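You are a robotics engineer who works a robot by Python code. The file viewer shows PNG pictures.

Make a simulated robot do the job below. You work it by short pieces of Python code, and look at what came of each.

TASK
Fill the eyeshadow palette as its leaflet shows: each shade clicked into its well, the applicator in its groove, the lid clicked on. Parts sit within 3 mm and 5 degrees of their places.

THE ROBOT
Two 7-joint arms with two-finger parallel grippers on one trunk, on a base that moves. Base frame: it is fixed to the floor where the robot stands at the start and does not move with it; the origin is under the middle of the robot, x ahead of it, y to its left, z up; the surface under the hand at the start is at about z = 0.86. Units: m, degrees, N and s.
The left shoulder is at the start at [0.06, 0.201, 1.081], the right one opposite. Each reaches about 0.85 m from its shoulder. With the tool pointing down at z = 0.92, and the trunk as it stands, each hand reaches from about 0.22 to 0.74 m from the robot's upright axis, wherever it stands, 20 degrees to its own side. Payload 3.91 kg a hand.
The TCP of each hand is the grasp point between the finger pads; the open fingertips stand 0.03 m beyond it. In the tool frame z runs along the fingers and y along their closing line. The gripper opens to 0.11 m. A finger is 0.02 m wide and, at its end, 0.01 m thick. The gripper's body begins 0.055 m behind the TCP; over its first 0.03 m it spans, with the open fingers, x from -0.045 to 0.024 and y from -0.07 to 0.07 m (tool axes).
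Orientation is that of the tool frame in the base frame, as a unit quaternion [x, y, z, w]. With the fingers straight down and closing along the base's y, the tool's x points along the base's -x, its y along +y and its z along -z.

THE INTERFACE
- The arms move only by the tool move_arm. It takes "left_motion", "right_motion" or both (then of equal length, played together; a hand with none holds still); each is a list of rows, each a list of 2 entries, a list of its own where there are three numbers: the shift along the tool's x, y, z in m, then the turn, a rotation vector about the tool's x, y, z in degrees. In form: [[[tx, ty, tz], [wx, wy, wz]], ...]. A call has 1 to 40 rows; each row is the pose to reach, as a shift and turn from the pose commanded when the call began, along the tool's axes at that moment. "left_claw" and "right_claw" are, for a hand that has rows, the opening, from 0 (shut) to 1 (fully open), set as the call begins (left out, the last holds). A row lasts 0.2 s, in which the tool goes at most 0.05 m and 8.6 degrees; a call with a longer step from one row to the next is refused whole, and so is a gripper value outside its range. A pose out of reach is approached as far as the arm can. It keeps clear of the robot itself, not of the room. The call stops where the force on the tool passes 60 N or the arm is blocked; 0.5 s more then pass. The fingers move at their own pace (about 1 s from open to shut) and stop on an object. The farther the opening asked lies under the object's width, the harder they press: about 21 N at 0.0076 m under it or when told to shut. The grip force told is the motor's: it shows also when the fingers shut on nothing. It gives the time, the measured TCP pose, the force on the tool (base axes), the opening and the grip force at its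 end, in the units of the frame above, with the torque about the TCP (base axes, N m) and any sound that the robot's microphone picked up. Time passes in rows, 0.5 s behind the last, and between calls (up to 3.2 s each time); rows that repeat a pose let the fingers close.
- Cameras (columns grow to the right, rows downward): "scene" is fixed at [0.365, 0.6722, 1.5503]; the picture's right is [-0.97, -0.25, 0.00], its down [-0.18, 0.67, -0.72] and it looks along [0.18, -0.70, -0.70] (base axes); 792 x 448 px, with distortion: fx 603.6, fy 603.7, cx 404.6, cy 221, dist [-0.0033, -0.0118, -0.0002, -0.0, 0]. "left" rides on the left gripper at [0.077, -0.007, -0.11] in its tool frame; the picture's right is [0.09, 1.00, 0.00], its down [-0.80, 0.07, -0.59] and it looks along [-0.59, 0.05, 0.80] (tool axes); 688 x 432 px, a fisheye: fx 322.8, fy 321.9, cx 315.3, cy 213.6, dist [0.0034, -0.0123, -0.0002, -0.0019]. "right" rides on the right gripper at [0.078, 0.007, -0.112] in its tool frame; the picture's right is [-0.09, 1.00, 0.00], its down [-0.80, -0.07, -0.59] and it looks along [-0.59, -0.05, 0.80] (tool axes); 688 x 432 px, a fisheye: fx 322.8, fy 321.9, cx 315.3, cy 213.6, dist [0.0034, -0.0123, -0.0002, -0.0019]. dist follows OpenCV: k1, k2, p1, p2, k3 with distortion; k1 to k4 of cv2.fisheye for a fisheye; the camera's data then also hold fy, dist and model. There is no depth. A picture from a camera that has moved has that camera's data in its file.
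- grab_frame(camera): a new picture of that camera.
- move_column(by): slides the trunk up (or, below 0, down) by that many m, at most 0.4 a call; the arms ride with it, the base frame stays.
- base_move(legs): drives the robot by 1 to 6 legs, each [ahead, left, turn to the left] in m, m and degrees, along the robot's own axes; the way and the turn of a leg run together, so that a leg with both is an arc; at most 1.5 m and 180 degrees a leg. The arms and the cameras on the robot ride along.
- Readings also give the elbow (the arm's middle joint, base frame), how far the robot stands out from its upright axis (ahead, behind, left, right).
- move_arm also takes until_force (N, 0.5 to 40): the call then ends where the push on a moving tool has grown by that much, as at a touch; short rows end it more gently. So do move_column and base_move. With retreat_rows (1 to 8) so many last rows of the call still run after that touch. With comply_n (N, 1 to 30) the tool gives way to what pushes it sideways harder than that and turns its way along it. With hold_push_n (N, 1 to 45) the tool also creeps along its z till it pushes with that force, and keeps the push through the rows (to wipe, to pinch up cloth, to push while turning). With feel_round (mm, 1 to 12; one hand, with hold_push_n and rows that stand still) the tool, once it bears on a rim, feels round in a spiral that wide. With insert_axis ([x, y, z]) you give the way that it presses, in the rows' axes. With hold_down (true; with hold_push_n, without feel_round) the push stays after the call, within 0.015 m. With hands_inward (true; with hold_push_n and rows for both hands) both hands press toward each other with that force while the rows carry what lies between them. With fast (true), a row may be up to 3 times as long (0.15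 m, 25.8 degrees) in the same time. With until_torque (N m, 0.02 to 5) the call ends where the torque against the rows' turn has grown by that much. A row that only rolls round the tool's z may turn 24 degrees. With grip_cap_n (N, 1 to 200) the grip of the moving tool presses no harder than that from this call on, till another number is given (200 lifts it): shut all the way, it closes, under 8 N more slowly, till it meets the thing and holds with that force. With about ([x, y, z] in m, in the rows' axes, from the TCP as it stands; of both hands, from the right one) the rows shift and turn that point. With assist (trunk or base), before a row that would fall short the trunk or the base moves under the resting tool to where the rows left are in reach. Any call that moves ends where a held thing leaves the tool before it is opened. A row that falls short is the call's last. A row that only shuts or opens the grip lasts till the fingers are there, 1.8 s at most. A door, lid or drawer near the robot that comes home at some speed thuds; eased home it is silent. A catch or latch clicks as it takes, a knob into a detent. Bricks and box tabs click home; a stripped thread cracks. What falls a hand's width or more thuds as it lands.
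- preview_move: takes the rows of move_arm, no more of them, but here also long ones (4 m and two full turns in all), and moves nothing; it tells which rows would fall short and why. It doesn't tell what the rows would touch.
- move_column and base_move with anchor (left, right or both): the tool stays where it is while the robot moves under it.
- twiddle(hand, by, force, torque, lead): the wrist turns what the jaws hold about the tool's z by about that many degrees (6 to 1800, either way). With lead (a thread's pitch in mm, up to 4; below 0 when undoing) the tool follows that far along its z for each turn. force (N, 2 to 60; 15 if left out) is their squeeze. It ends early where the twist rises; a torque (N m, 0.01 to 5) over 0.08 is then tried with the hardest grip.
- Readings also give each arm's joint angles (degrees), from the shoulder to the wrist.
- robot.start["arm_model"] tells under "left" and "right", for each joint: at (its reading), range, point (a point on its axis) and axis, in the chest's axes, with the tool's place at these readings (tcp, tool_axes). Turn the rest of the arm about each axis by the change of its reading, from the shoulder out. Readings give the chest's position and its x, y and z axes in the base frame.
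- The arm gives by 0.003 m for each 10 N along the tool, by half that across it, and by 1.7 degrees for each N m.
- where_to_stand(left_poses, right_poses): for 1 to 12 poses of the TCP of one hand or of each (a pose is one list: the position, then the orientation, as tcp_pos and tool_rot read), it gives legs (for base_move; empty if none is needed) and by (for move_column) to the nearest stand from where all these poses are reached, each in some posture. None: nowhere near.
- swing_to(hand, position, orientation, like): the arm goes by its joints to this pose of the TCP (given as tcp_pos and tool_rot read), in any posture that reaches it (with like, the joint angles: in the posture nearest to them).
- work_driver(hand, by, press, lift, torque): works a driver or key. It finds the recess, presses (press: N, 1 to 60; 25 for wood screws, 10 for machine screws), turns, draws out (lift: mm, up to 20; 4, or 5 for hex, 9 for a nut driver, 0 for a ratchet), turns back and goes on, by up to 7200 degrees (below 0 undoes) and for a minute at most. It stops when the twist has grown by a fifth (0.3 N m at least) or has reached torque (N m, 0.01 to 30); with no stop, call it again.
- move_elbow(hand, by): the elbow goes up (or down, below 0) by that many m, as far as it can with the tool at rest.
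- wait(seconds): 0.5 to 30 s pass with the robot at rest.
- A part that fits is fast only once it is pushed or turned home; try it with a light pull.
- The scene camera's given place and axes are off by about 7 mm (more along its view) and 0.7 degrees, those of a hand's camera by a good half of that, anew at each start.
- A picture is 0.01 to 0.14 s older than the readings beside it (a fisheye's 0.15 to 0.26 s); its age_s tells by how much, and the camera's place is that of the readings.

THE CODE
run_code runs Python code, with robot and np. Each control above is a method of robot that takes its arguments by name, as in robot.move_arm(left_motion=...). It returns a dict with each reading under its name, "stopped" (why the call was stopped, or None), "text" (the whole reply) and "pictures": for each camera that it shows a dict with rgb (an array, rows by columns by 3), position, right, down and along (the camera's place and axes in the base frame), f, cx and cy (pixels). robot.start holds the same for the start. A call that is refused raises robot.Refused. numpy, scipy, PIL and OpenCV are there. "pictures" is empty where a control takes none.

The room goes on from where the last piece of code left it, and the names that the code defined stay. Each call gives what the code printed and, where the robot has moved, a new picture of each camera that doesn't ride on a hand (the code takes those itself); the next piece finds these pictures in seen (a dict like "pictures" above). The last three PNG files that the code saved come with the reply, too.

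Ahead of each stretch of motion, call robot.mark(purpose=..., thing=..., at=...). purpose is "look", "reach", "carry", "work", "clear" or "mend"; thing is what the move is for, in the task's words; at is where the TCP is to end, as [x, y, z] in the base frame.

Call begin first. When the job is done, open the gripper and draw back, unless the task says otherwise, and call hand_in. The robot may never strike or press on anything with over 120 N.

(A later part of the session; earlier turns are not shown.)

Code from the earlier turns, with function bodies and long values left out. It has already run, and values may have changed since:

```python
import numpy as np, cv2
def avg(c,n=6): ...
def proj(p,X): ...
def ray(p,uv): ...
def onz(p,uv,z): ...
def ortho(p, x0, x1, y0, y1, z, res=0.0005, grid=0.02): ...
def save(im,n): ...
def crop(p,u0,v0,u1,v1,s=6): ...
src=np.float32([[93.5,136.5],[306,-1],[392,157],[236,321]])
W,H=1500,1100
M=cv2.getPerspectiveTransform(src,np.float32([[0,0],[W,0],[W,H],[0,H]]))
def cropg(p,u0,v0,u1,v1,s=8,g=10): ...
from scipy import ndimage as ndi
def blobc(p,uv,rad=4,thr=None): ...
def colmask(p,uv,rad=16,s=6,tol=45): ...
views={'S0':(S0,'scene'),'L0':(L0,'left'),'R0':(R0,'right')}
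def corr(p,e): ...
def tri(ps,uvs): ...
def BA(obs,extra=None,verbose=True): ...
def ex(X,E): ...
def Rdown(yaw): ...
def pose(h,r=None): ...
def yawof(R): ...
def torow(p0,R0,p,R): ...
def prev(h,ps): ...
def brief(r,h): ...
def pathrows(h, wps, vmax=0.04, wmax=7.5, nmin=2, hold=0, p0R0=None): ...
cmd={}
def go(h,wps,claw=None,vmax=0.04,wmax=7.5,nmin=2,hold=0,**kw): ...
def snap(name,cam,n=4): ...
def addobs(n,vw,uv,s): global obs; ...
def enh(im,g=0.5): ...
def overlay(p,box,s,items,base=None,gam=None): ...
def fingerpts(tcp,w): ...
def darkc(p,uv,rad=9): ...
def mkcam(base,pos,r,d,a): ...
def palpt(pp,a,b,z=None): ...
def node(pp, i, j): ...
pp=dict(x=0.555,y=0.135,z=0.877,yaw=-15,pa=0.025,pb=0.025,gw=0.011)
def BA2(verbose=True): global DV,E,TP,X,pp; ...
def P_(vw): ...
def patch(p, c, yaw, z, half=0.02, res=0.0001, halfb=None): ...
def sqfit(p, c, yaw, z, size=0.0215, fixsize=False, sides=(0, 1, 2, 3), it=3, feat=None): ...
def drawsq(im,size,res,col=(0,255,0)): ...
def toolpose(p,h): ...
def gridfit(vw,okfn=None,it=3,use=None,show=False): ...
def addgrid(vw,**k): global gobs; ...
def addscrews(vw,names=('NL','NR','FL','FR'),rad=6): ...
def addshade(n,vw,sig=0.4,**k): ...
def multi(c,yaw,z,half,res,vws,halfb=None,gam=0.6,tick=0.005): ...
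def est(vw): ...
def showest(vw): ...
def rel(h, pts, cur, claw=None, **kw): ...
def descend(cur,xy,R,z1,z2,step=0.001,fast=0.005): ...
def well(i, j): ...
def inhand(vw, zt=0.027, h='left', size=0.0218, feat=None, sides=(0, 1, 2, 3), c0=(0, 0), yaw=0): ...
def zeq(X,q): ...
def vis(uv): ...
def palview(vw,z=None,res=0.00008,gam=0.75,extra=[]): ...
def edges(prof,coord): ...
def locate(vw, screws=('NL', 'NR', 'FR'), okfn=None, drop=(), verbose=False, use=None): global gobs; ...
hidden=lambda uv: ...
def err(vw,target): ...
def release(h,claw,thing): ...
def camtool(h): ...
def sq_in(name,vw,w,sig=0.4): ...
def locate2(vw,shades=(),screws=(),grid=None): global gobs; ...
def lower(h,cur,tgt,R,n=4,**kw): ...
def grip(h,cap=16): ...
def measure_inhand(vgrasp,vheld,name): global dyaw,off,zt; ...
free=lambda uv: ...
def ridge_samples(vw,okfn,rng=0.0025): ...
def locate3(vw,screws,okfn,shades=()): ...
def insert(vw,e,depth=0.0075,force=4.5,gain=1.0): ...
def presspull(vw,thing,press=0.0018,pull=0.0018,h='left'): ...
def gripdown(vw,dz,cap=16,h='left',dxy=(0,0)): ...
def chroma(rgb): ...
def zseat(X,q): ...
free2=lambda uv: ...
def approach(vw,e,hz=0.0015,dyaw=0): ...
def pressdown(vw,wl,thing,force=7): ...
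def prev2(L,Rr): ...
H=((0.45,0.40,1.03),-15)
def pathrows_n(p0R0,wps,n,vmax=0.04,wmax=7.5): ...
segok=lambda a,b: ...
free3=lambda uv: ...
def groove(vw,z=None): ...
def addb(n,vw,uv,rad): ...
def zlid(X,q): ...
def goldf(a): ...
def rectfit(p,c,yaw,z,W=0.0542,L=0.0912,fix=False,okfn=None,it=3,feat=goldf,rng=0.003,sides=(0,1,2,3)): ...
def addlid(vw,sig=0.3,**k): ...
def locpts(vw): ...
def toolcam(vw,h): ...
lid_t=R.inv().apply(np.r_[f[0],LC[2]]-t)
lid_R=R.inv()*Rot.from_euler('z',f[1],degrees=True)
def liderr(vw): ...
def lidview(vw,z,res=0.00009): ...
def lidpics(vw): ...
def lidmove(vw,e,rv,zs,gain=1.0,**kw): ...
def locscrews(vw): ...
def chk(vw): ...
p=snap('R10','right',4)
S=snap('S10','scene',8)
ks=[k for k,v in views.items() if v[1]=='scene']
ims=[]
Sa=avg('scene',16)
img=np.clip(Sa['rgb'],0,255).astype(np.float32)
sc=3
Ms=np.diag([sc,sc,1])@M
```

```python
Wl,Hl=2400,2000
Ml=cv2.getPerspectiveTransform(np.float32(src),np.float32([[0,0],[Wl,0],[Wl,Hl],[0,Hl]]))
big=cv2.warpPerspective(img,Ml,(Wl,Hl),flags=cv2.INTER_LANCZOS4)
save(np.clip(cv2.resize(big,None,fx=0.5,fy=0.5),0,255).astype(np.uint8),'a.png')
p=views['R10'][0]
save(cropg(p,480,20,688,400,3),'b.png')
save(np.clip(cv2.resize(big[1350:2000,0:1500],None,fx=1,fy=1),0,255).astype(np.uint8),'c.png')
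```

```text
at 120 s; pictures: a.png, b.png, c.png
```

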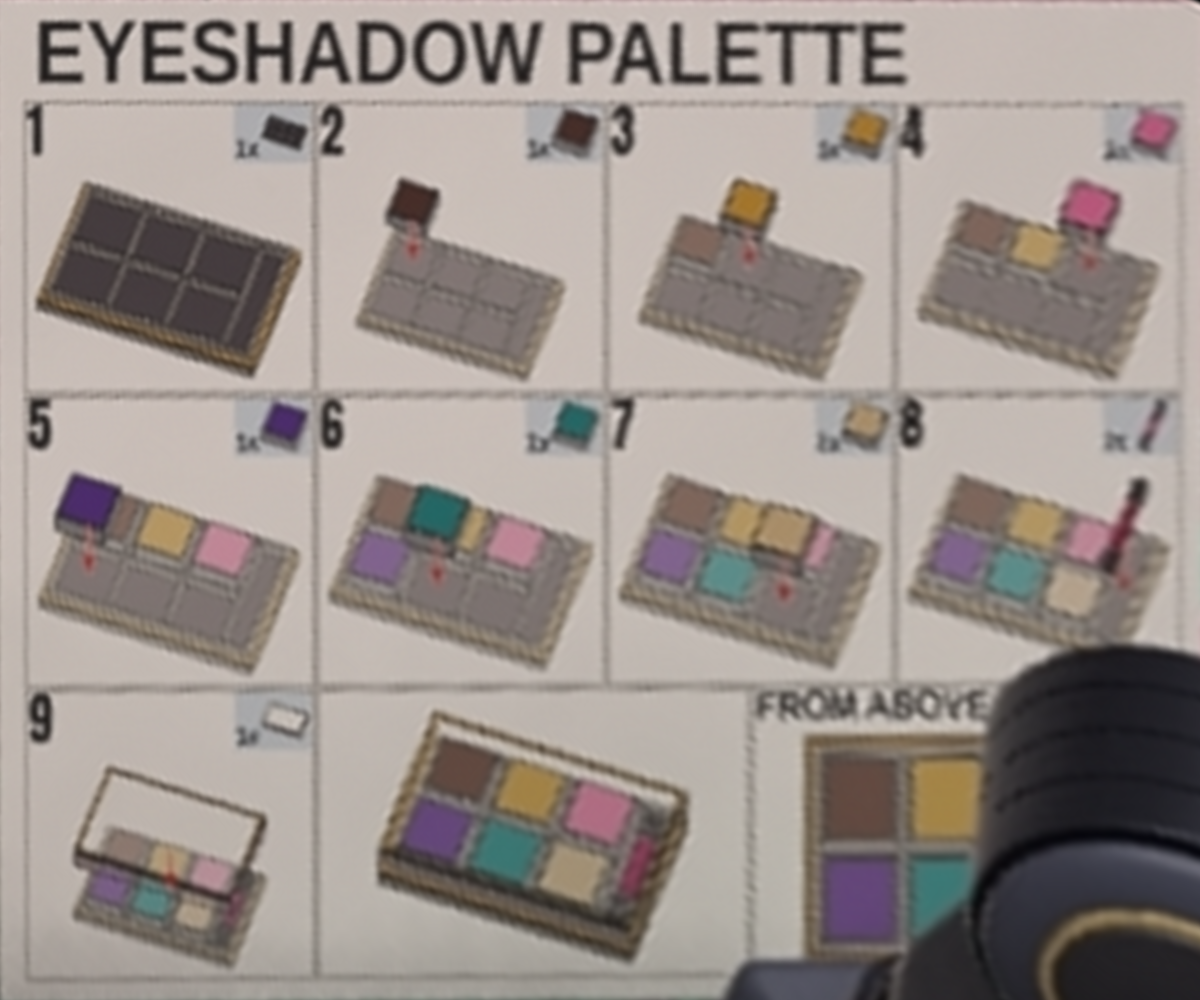

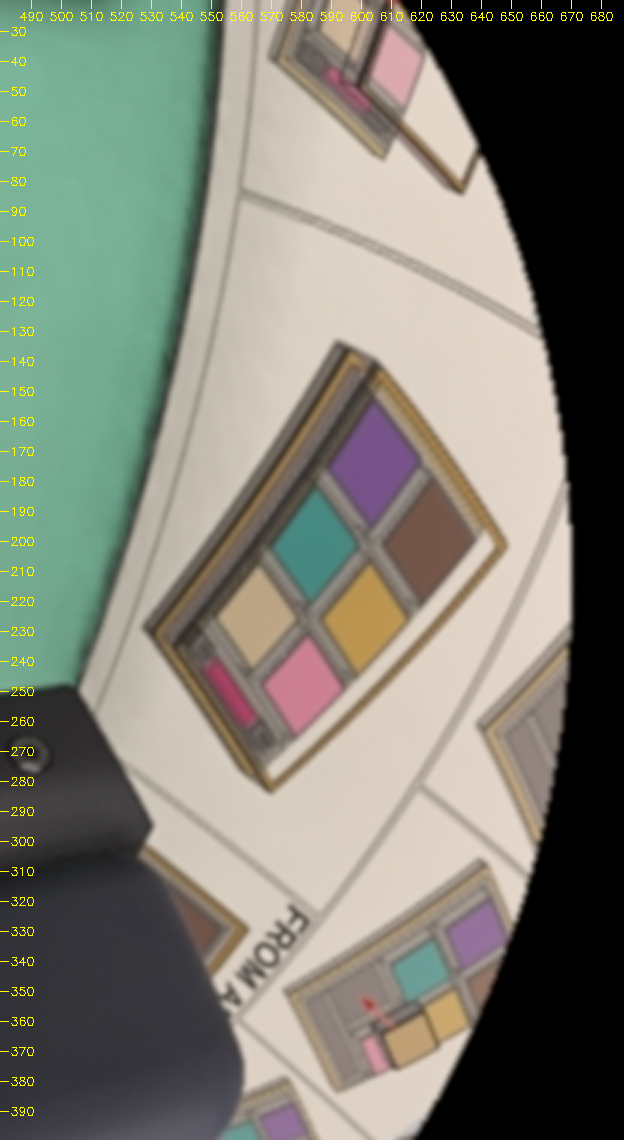

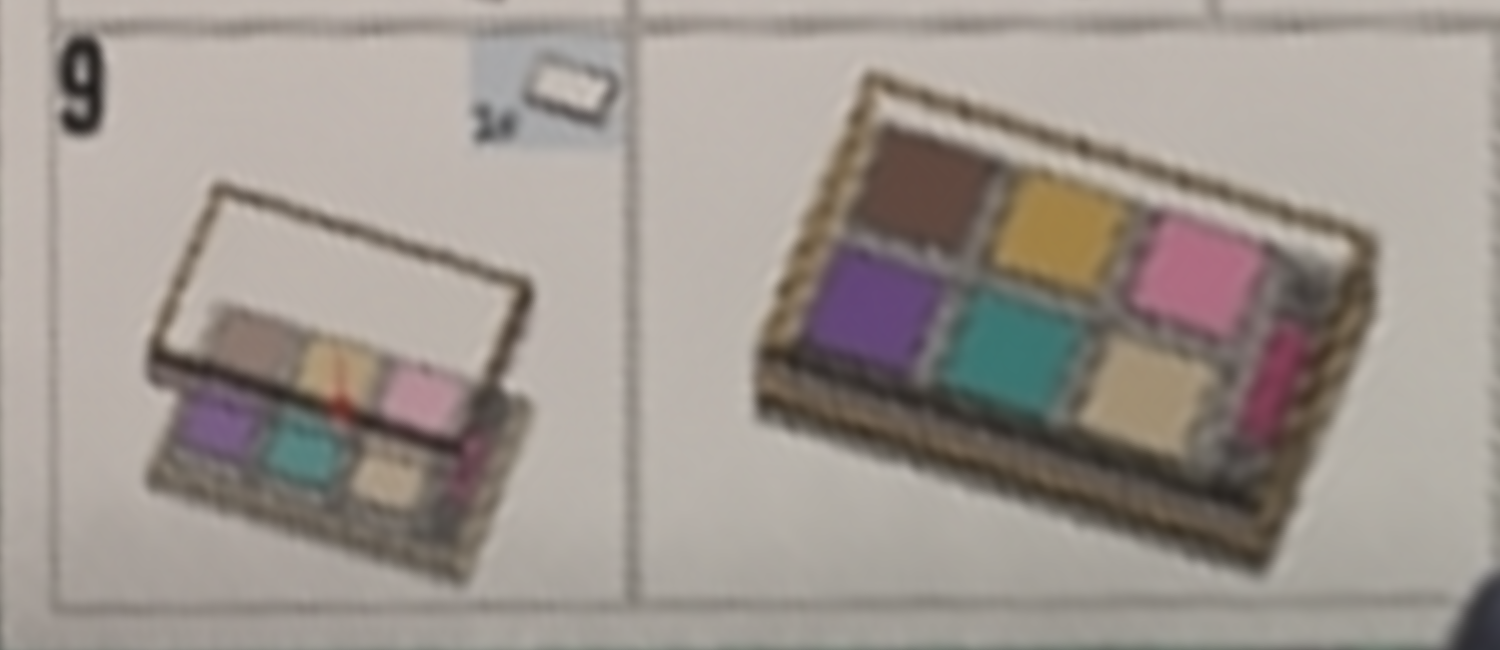

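```python
p=avg('right',12)
cen={'purple':(604,173),'teal':(584,200),'cream':(564,225),'brown':(622,200),'gold':(601,225),'pink':(580,248)}
im=np.clip(p['rgb'],0,255).astype(np.float32)
K=np.array([[322.8,0,315.3],[0,321.9,213.6],[0,0,1]]); Dd=np.array([0.0034,-0.0123,-0.0002,-0.0019])
# refine centres by colour blobs
cs={}
for k,(u,v) in cen.items():
    col=im[v-2:v+3,u-2:u+3].reshape(-1,3).mean(0); d=np.linalg.norm(im-col,axis=2); m=d<22
    lab,_=ndi.label(m); mm=lab==lab[v,u]; yy,xx=np.nonzero(mm); cs[k]=(xx.mean(),yy.mean()); print(k,mm.sum(),np.round(cs[k],2))
pit=25.28
ab={'brown':(-pit,-pit/2),'gold':(0,-pit/2),'pink':(pit,-pit/2),'purple':(-pit,pit/2),'teal':(0,pit/2),'cream':(pit,pit/2)}
un=cv2.fisheye.undistortPoints(np.array([cs[k] for k in ab],np.float64)[None],K,Dd)[0]
Hh,_=cv2.findHomography(np.array([ab[k] for k in ab],np.float64),un)
res=0.08; xs=np.arange(-55,65,res); ys=np.arange(-45,45,res); XX,YY=np.meshgrid(xs,ys)
q=cv2.perspectiveTransform(np.stack([XX,YY],-1).reshape(1,-1,2),Hh)
uvv=cv2.fisheye.distortPoints(q,K,Dd).reshape(XX.shape+(2,)).astype(np.float32)
out=np.clip(cv2.remap(im,uvv[...,0],uvv[...,1],cv2.INTER_LANCZOS4),0,255).astype(np.uint8).copy()
for x in range(-50,65,5):
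    cv2.line(out,(int((x+55)/res),0),(int((x+55)/res),15),(0,0,255),1); cv2.putText(out,str(x),(int((x+55)/res)-10,30),0,0.45,(0,0,255),1)
for y in range(-40,45,5):
    cv2.line(out,(0,int((y+45)/res)),(15,int((y+45)/res)),(0,0,255),1); cv2.putText(out,str(y),(18,int((y+45)/res)+4),0,0.45,(0,0,255),1)
save(out,'a.png')
```

```text
purple 553 [604.26 174.23]
teal 478 [584.37 201.35]
cream 390 [565.12 225.31]
brown 657 [622.18 199.84]
gold 446 [601.19 226.  ]
pink 368 [580.73 248.33]
at 120 s; pictures: a.png
```

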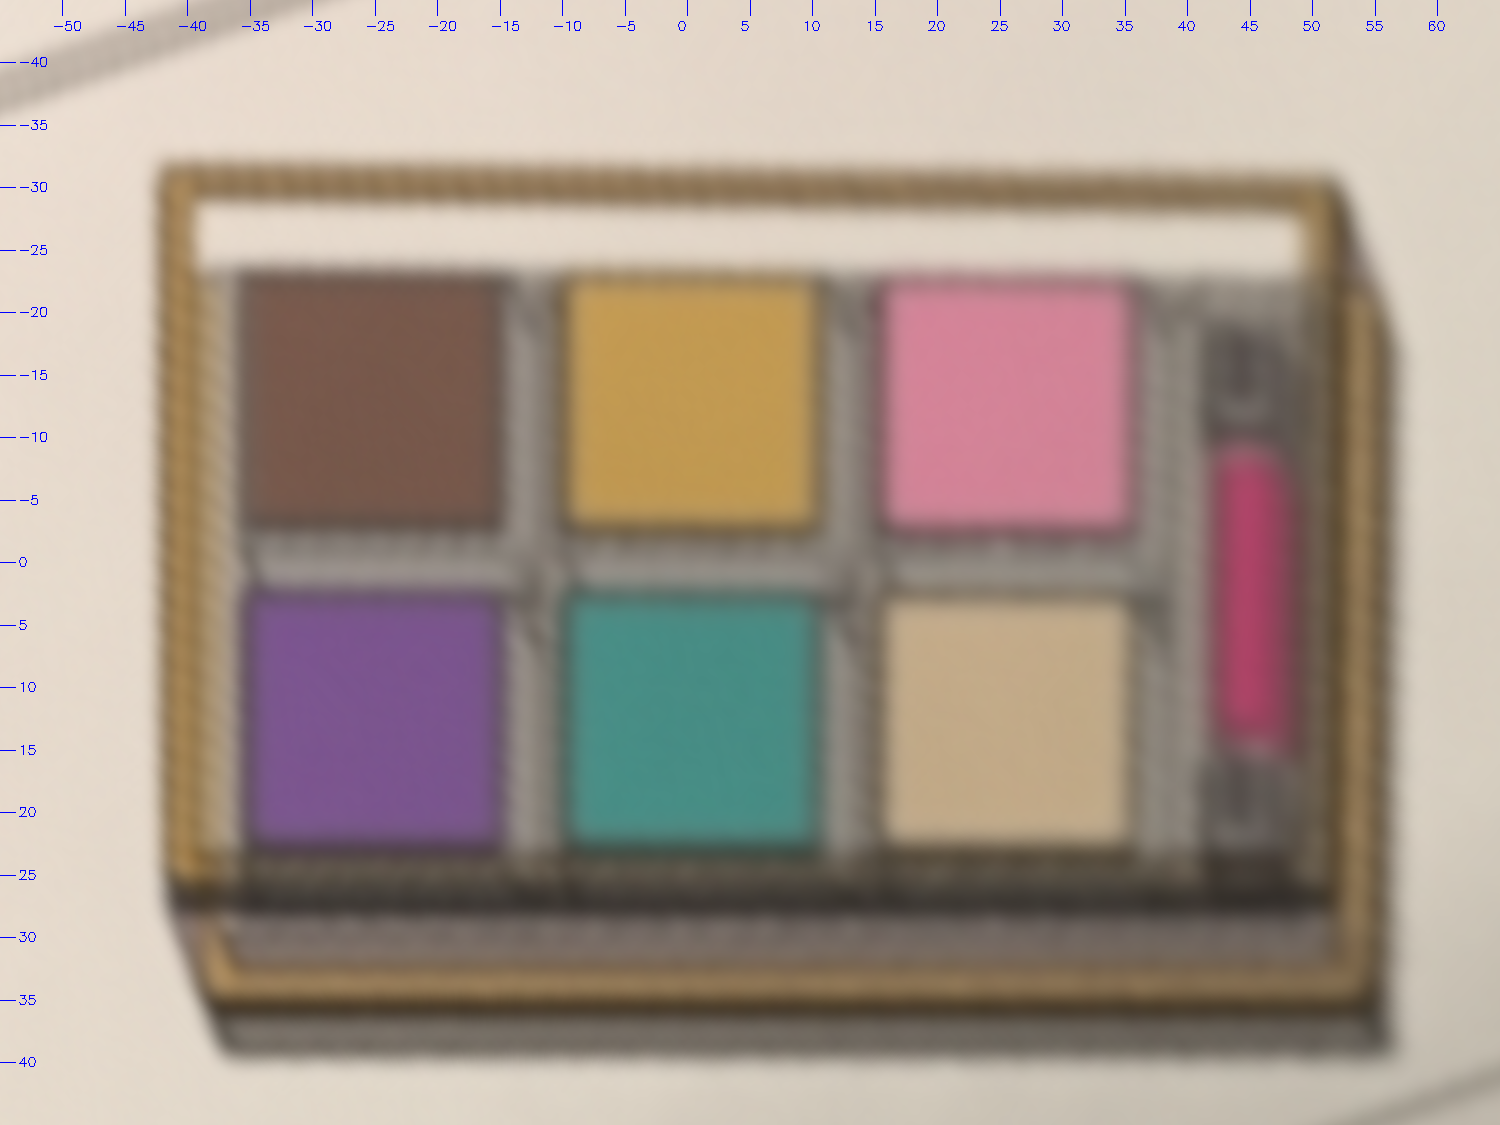

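```python
robot.mark(purpose='work',thing='lid',at=[0.5526,0.1315,0.9132])
r=lidmove('R10',np.array([0.0,-0.0001,0]),np.zeros(3),[(1,d) for d in np.arange(0.001,0.0125,0.001)],until_force=15)
p=snap('R11','right',4); locscrews('R11'); e,rv=liderr('R11')
print(rectfit(toolcam('R11','right'),(-lid_t[0],lid_t[1]),90,-lid_t[2],rng=0.002))
save(lidpics('R11'),'a.png')
```

```text
t 122.6 stopped stopped in row 10 (right hand): the force on the tool changed by as much as was asked; the commanded pose now lies on the row's line, as far along as the tool got | pos [0.5533 0.1327 0.9131] yaw -104.79 tilt [ 0.12 -0.34] F [1.2, -1.8, 0.2] M [0.01, 0.02, -0.07] w 0.0569 g 16.7
    right joints allow a turn about the tool's z of : [40.0, -330.0]
    heard : snap
    stopped in row 10 (right hand) : the force on the tool changed by as much as was asked; the commanded pose now lies on the row's line, as far along as the tool got
NL [1.3 0.4] FL [0.3 0.5] NR [ 0.6 -0.6] FR [ 0.5 -0.4] dv [-0.32  0.18 -0.84] [-0.01 -0.02 -0.01] rms 0.38
R11 est [0.5529 0.1319 0.9135] yaw -104.83 tilt [ 0.13 -0.24]
lid bottom err a,b,z mm [ 0.22  0.39 -1.25] rot about a,b,z [ 0.07 -0.19 -0.22]
(array([-0.00160768, -0.00010705]), np.float64(89.81864976769491), np.float64(0.05399837956746167), np.float64(0.09081708698301616), np.float64(6.950129815040809e-05), 86)
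at 123 s; pictures: scene, a.png
```

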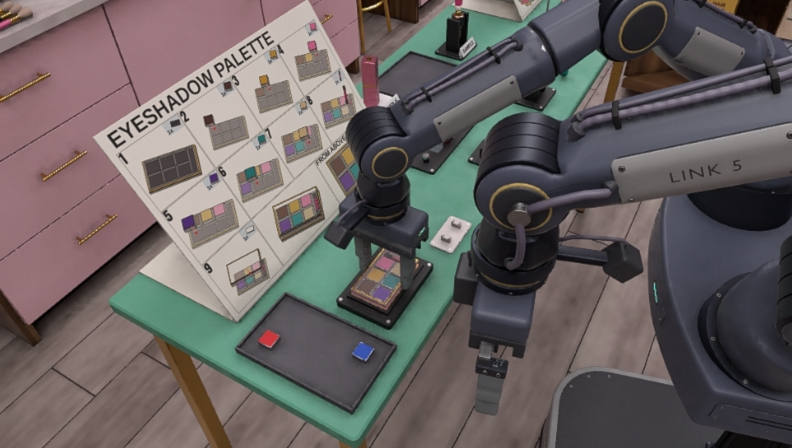

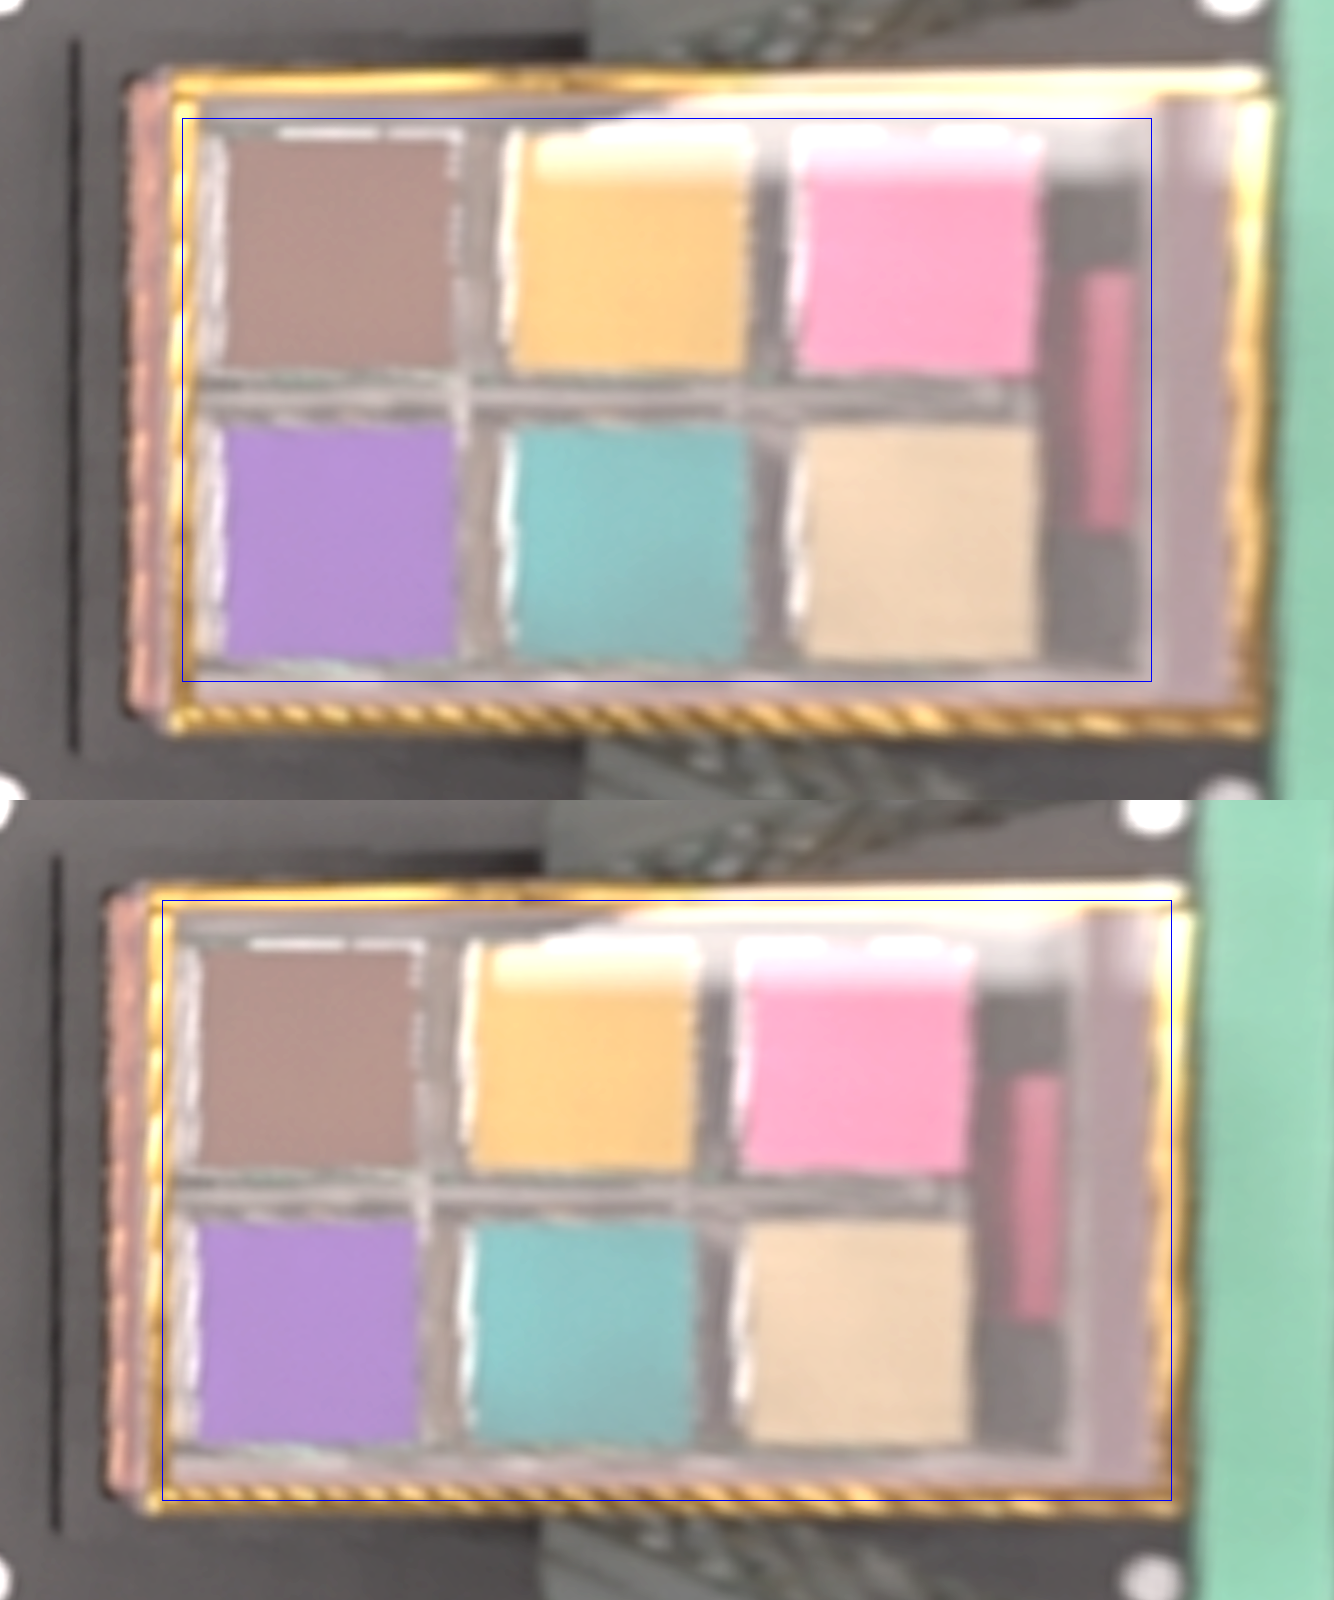

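```python
r=presspull('R11','lid',press=0,pull=0.0015,h='right')
p=snap('R12','right',4); locscrews('R12'); e,rv=liderr('R12')
print(rectfit(toolcam('R12','right'),(-lid_t[0],lid_t[1]),90,-lid_t[2],rng=0.002))
```

```text
t 123.4 stopped None | pos [0.5528 0.133  0.9136] yaw -104.86 tilt [ 0.28 -0.36] F [1.7, 0.2, -1.7] M [-0.08, -0.04, -0.11] w 0.0569 g 15.8
    left_mean force : [-0.45, 0.16, -0.13]
    right_mean force : [1.19, -1.48, -1.63]
    right joints allow a turn about the tool's z of : [40.0, -330.0]
NL [-0.2 -1.6] FL [ 0.5 -2. ] NR [ 0.1 -0.6] FR [ 0.5 -0.4] dv [-0.02  0.47  0.98] [-0.01 -0.03  0.02] rms 0.42
R12 est [0.5524 0.1322 0.9141] yaw -104.85 tilt [ 0.24 -0.32]
lid bottom err a,b,z mm [-0.24  0.54 -0.69] rot about a,b,z [ 0.03 -0.32 -0.25]
(array([-0.00157844, -0.00010148]), np.float64(89.85923278884599), np.float64(0.05403499684748902), np.float64(0.0908666716892059), np.float64(7.831843732395251e-05), 88)
at 123 s; pictures: scene
```

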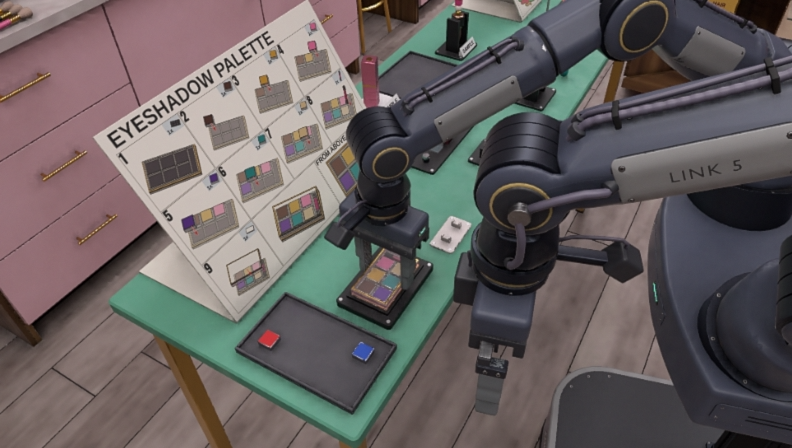

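```python
def rect_at(vw,z):
    im,h,w=lidview(vw,z); return im.astype(np.float32)
def shadec(vw,z=0.8845):
    im=rect_at(vw,z); out=[]
    for (u,v) in [(333,265),(613,265),(894,265),(333,540),(613,540),(894,540)]:
        col=im[v+10:v+40,u-30:u+30].reshape(-1,3).mean(0); ch=im/im.sum(2,keepdims=True); d=np.linalg.norm(ch-col/col.sum(),axis=2)
        thr=0.5*np.linalg.norm(col/col.sum()-1/3)
        lab,_=ndi.label(d<thr); mm=lab==lab[v+20,u]; mm[:v-40]=0; mm[v+70:]=0; mm[:,:u-150]=0; mm[:,u+150:]=0; yy,xx=np.nonzero(mm); out.append(xx.mean()*0.09)
    return np.array(out)
for vw in ['R9b','R10','R11','R12']:
    print(vw,(shadec(vw)-shadec('R10')).round(2))
save(np.vstack([np.clip(rect_at(v,0.8845),0,255).astype(np.uint8)[100:700] for v in ['R10','R11','R12']]),'a.png')
S12=snap('S12','scene',8)
save(np.hstack([cropg(views['S10'][0],335,270,415,335,10),cropg(S12,335,270,415,335,10)]),'b.png')
```

```text
R9b [-1.    0.1   0.02  0.01 -0.01 -0.  ]
R10 [0. 0. 0. 0. 0. 0.]
R11 [-0.26 -0.24 -0.3  -0.35 -0.42 -0.39]
R12 [-0.16 -0.14 -0.22 -0.37 -0.32 -0.18]
at 123 s; pictures: a.png, b.png
```

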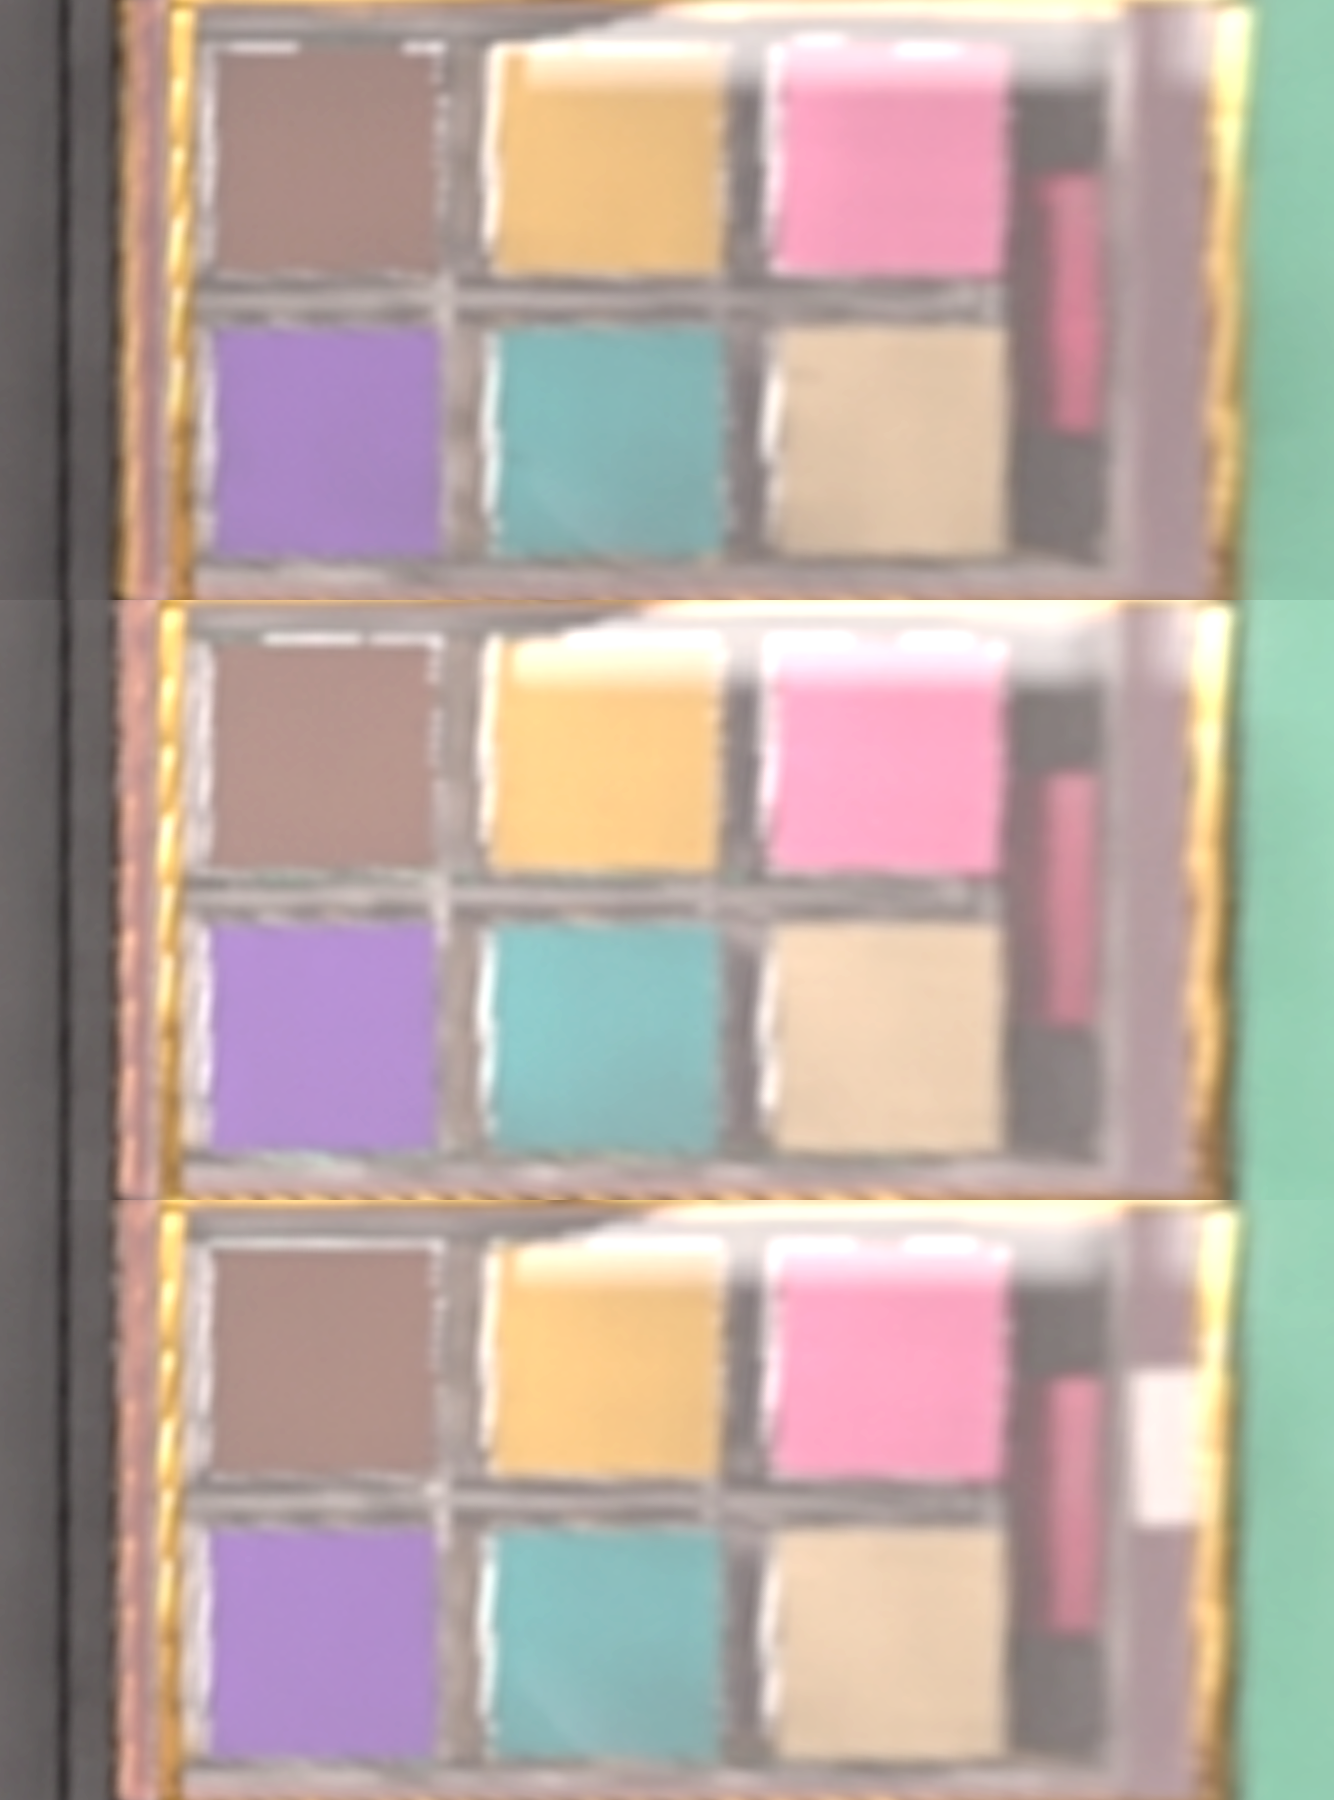

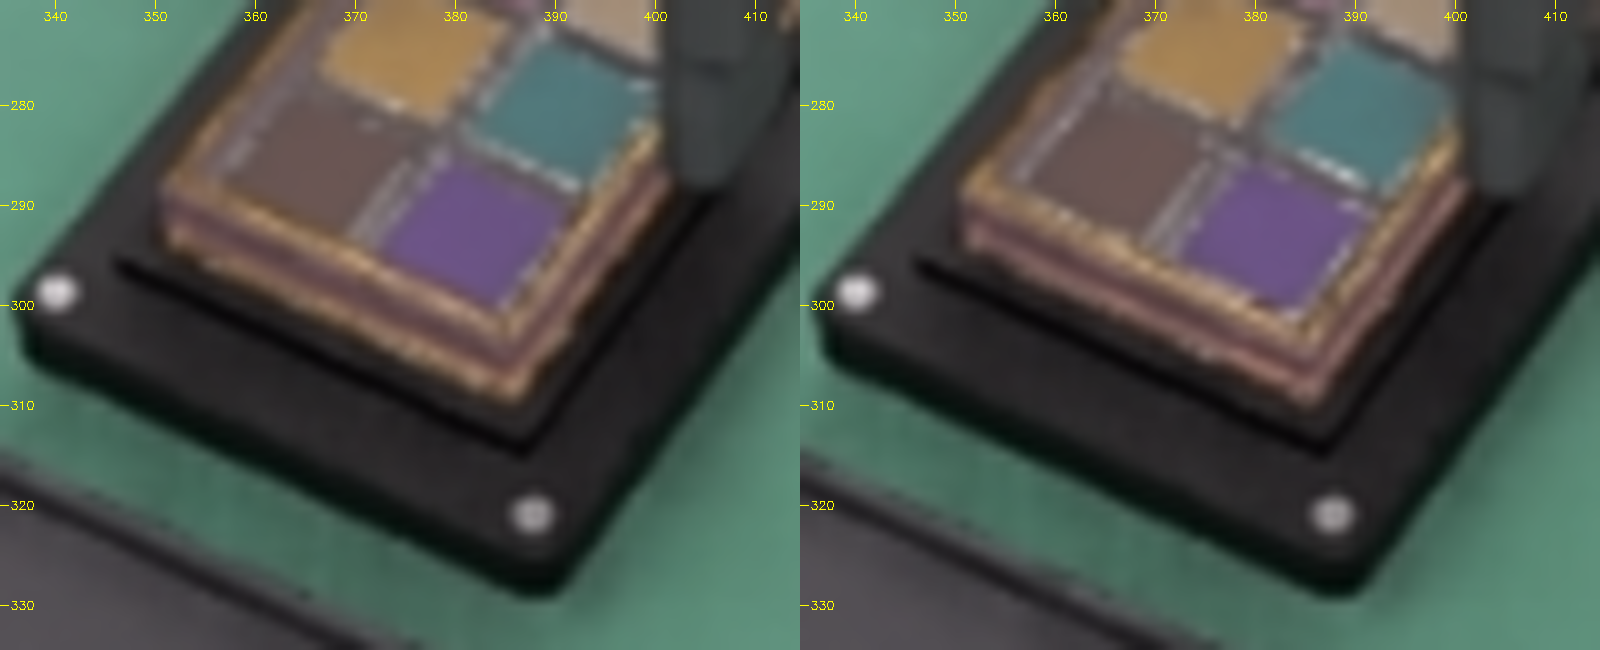

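```python
cur=est('R12')
robot.mark(purpose='clear',thing='lid',at=[0.44,0.03,1.04])
r=rel('right',[(cur[0]+[0,0,-0.0014],cur[1])]*2,cur,claw=0.8)
if r['right_grip_width']>0.064:
    cmd['right']=pose('right')
    p0=pose('right')[0]
    r=go('right',[((p0[0]-0.002,p0[1]-0.001,0.955),-104.8),((0.52,0.10,1.01),-100),((0.44,0.03,1.04),-90)],claw=1.0)
    p=snap('R13','right',4); pl=snap('L56','left',4); S13=snap('S13','scene',10)
    save(cropg(S13,325,230,445,335,9),'a.png')
    save(np.hstack([np.clip(p['rgb'],0,255).astype(np.uint8),np.clip(pl['rgb'],0,255).astype(np.uint8)]),'b.png')
```

```text
t 124.3 stopped None | pos [0.5525 0.1309 0.9143] yaw -104.86 tilt [0.09 0.07] F [-0.6, 0.2, 0.5] M [-0.02, -0.01, 0.01] w 0.0876 g 0.0
    right joints allow a turn about the tool's z of : [40.0, -330.0]
t 126.4 stopped None | pos [0.4392 0.0293 1.0387] yaw -90.00 tilt [ 0.08 -0.08] F [0.6, 0.2, 0.9] M [0.0, -0.03, 0.01] w 0.1099 g 0.1
    right joints allow a turn about the tool's z of : [90.0, -330.0]
at 126 s; pictures: scene, a.png, b.png
```

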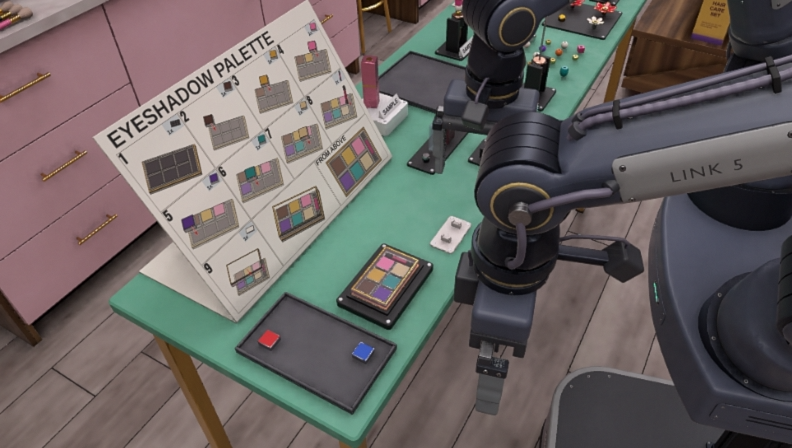

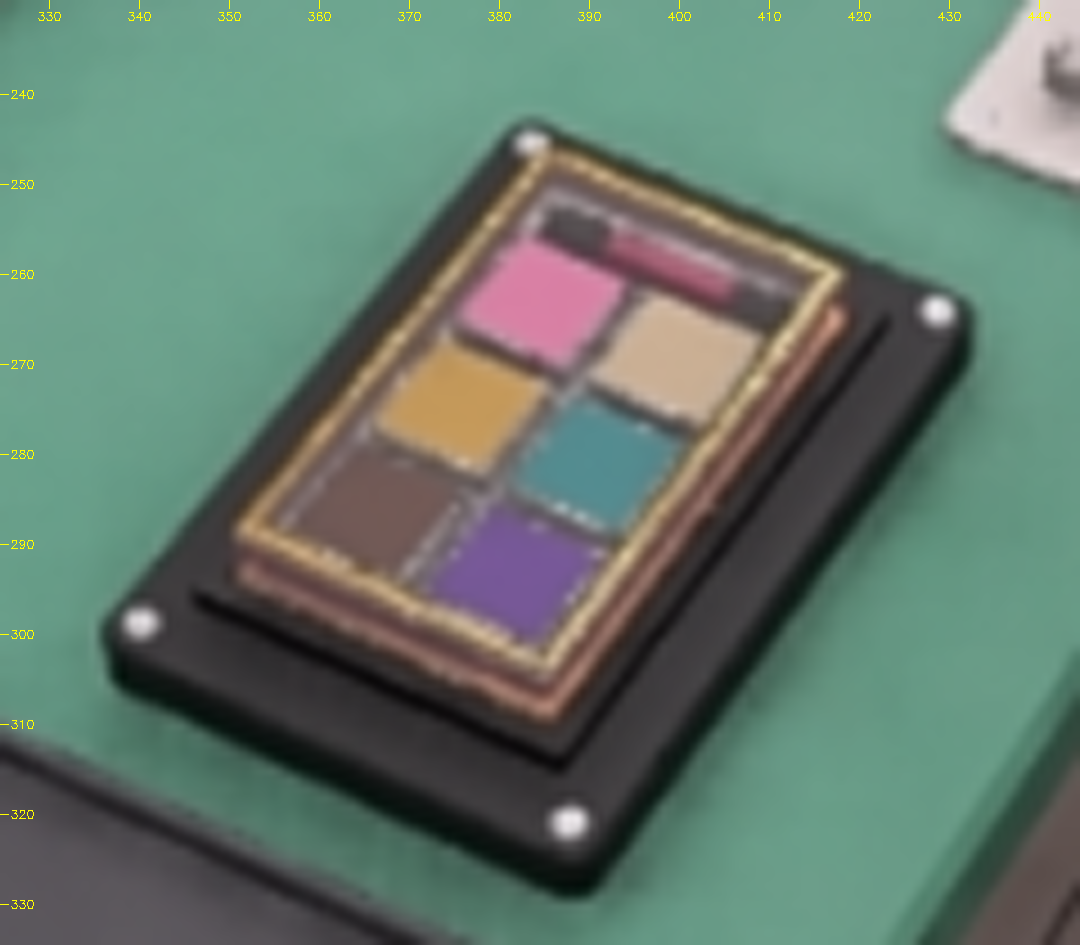

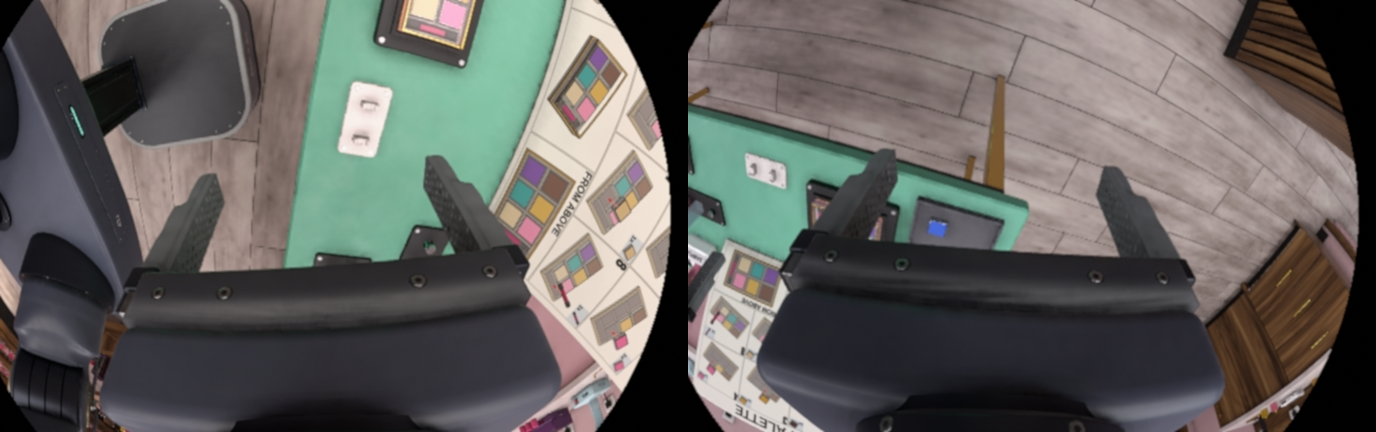

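```python
A=np.clip(views['S0'][0]['rgb'],0,255).astype(np.uint8); B=np.clip(S13['rgb'],0,255).astype(np.uint8)
save(cv2.resize(np.vstack([A,B]),None,fx=1.8,fy=1.8,interpolation=cv2.INTER_CUBIC),'a.png')
big=cv2.warpPerspective(B,Ml,(Wl,Hl),flags=cv2.INTER_LANCZOS4)
l=cv2.resize(big[1350:2000,1450:2400],(730,500))
rr=cropg(views['R13'][0],380,0,500,70,7)
print(l.shape,rr.shape)
save(np.hstack([l[:rr.shape[0]],rr[:500]]),'b.png')
```

```text
(500, 730, 3) (490, 840, 3)
at 126 s; pictures: a.png, b.png
```

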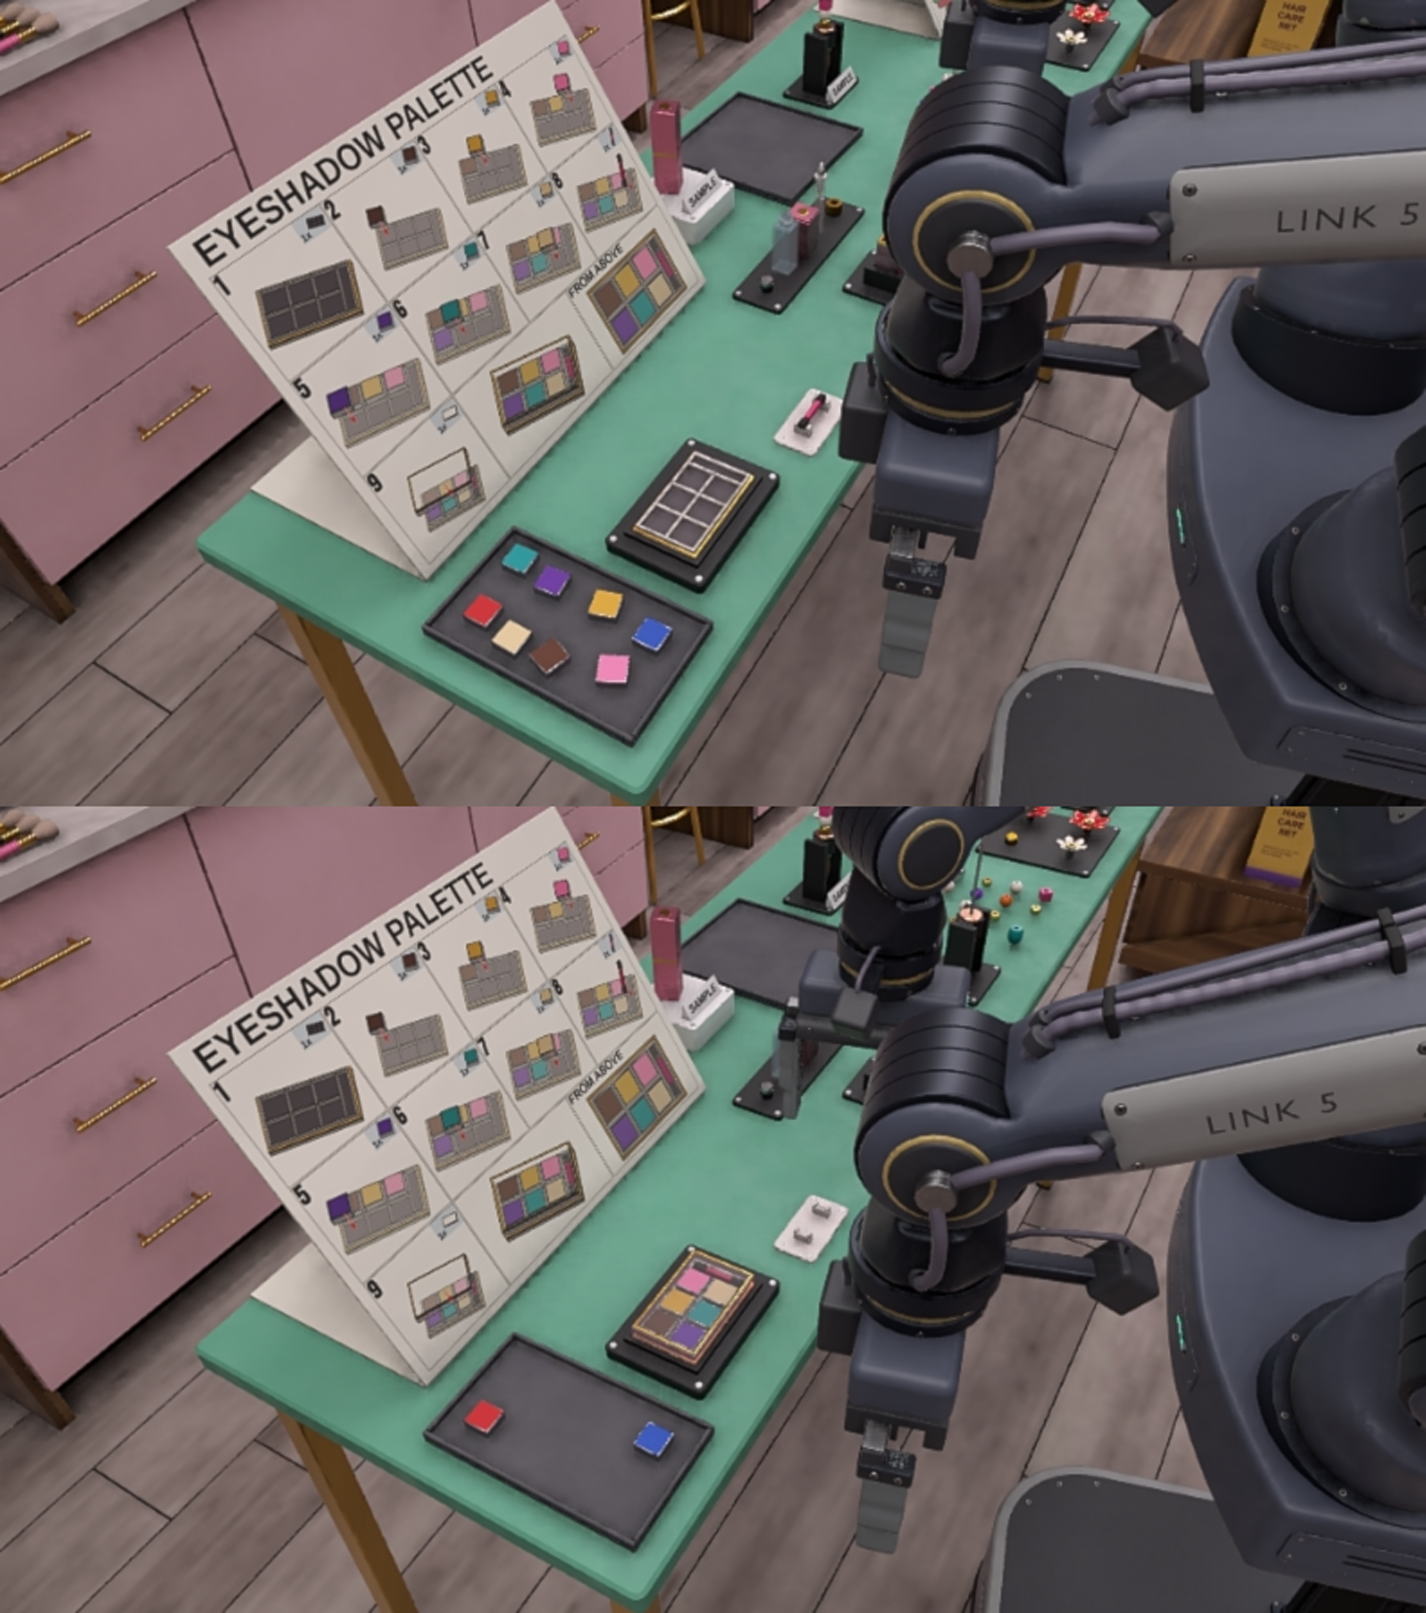

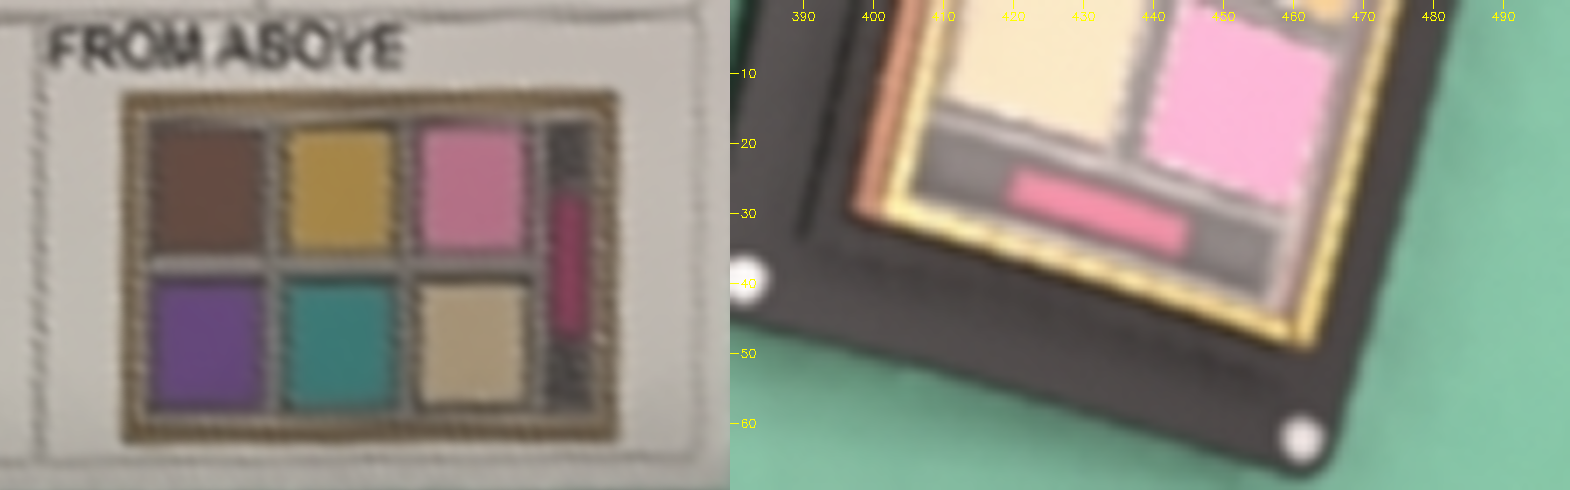

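Request:
hand_in()

```text
Handed in.
```

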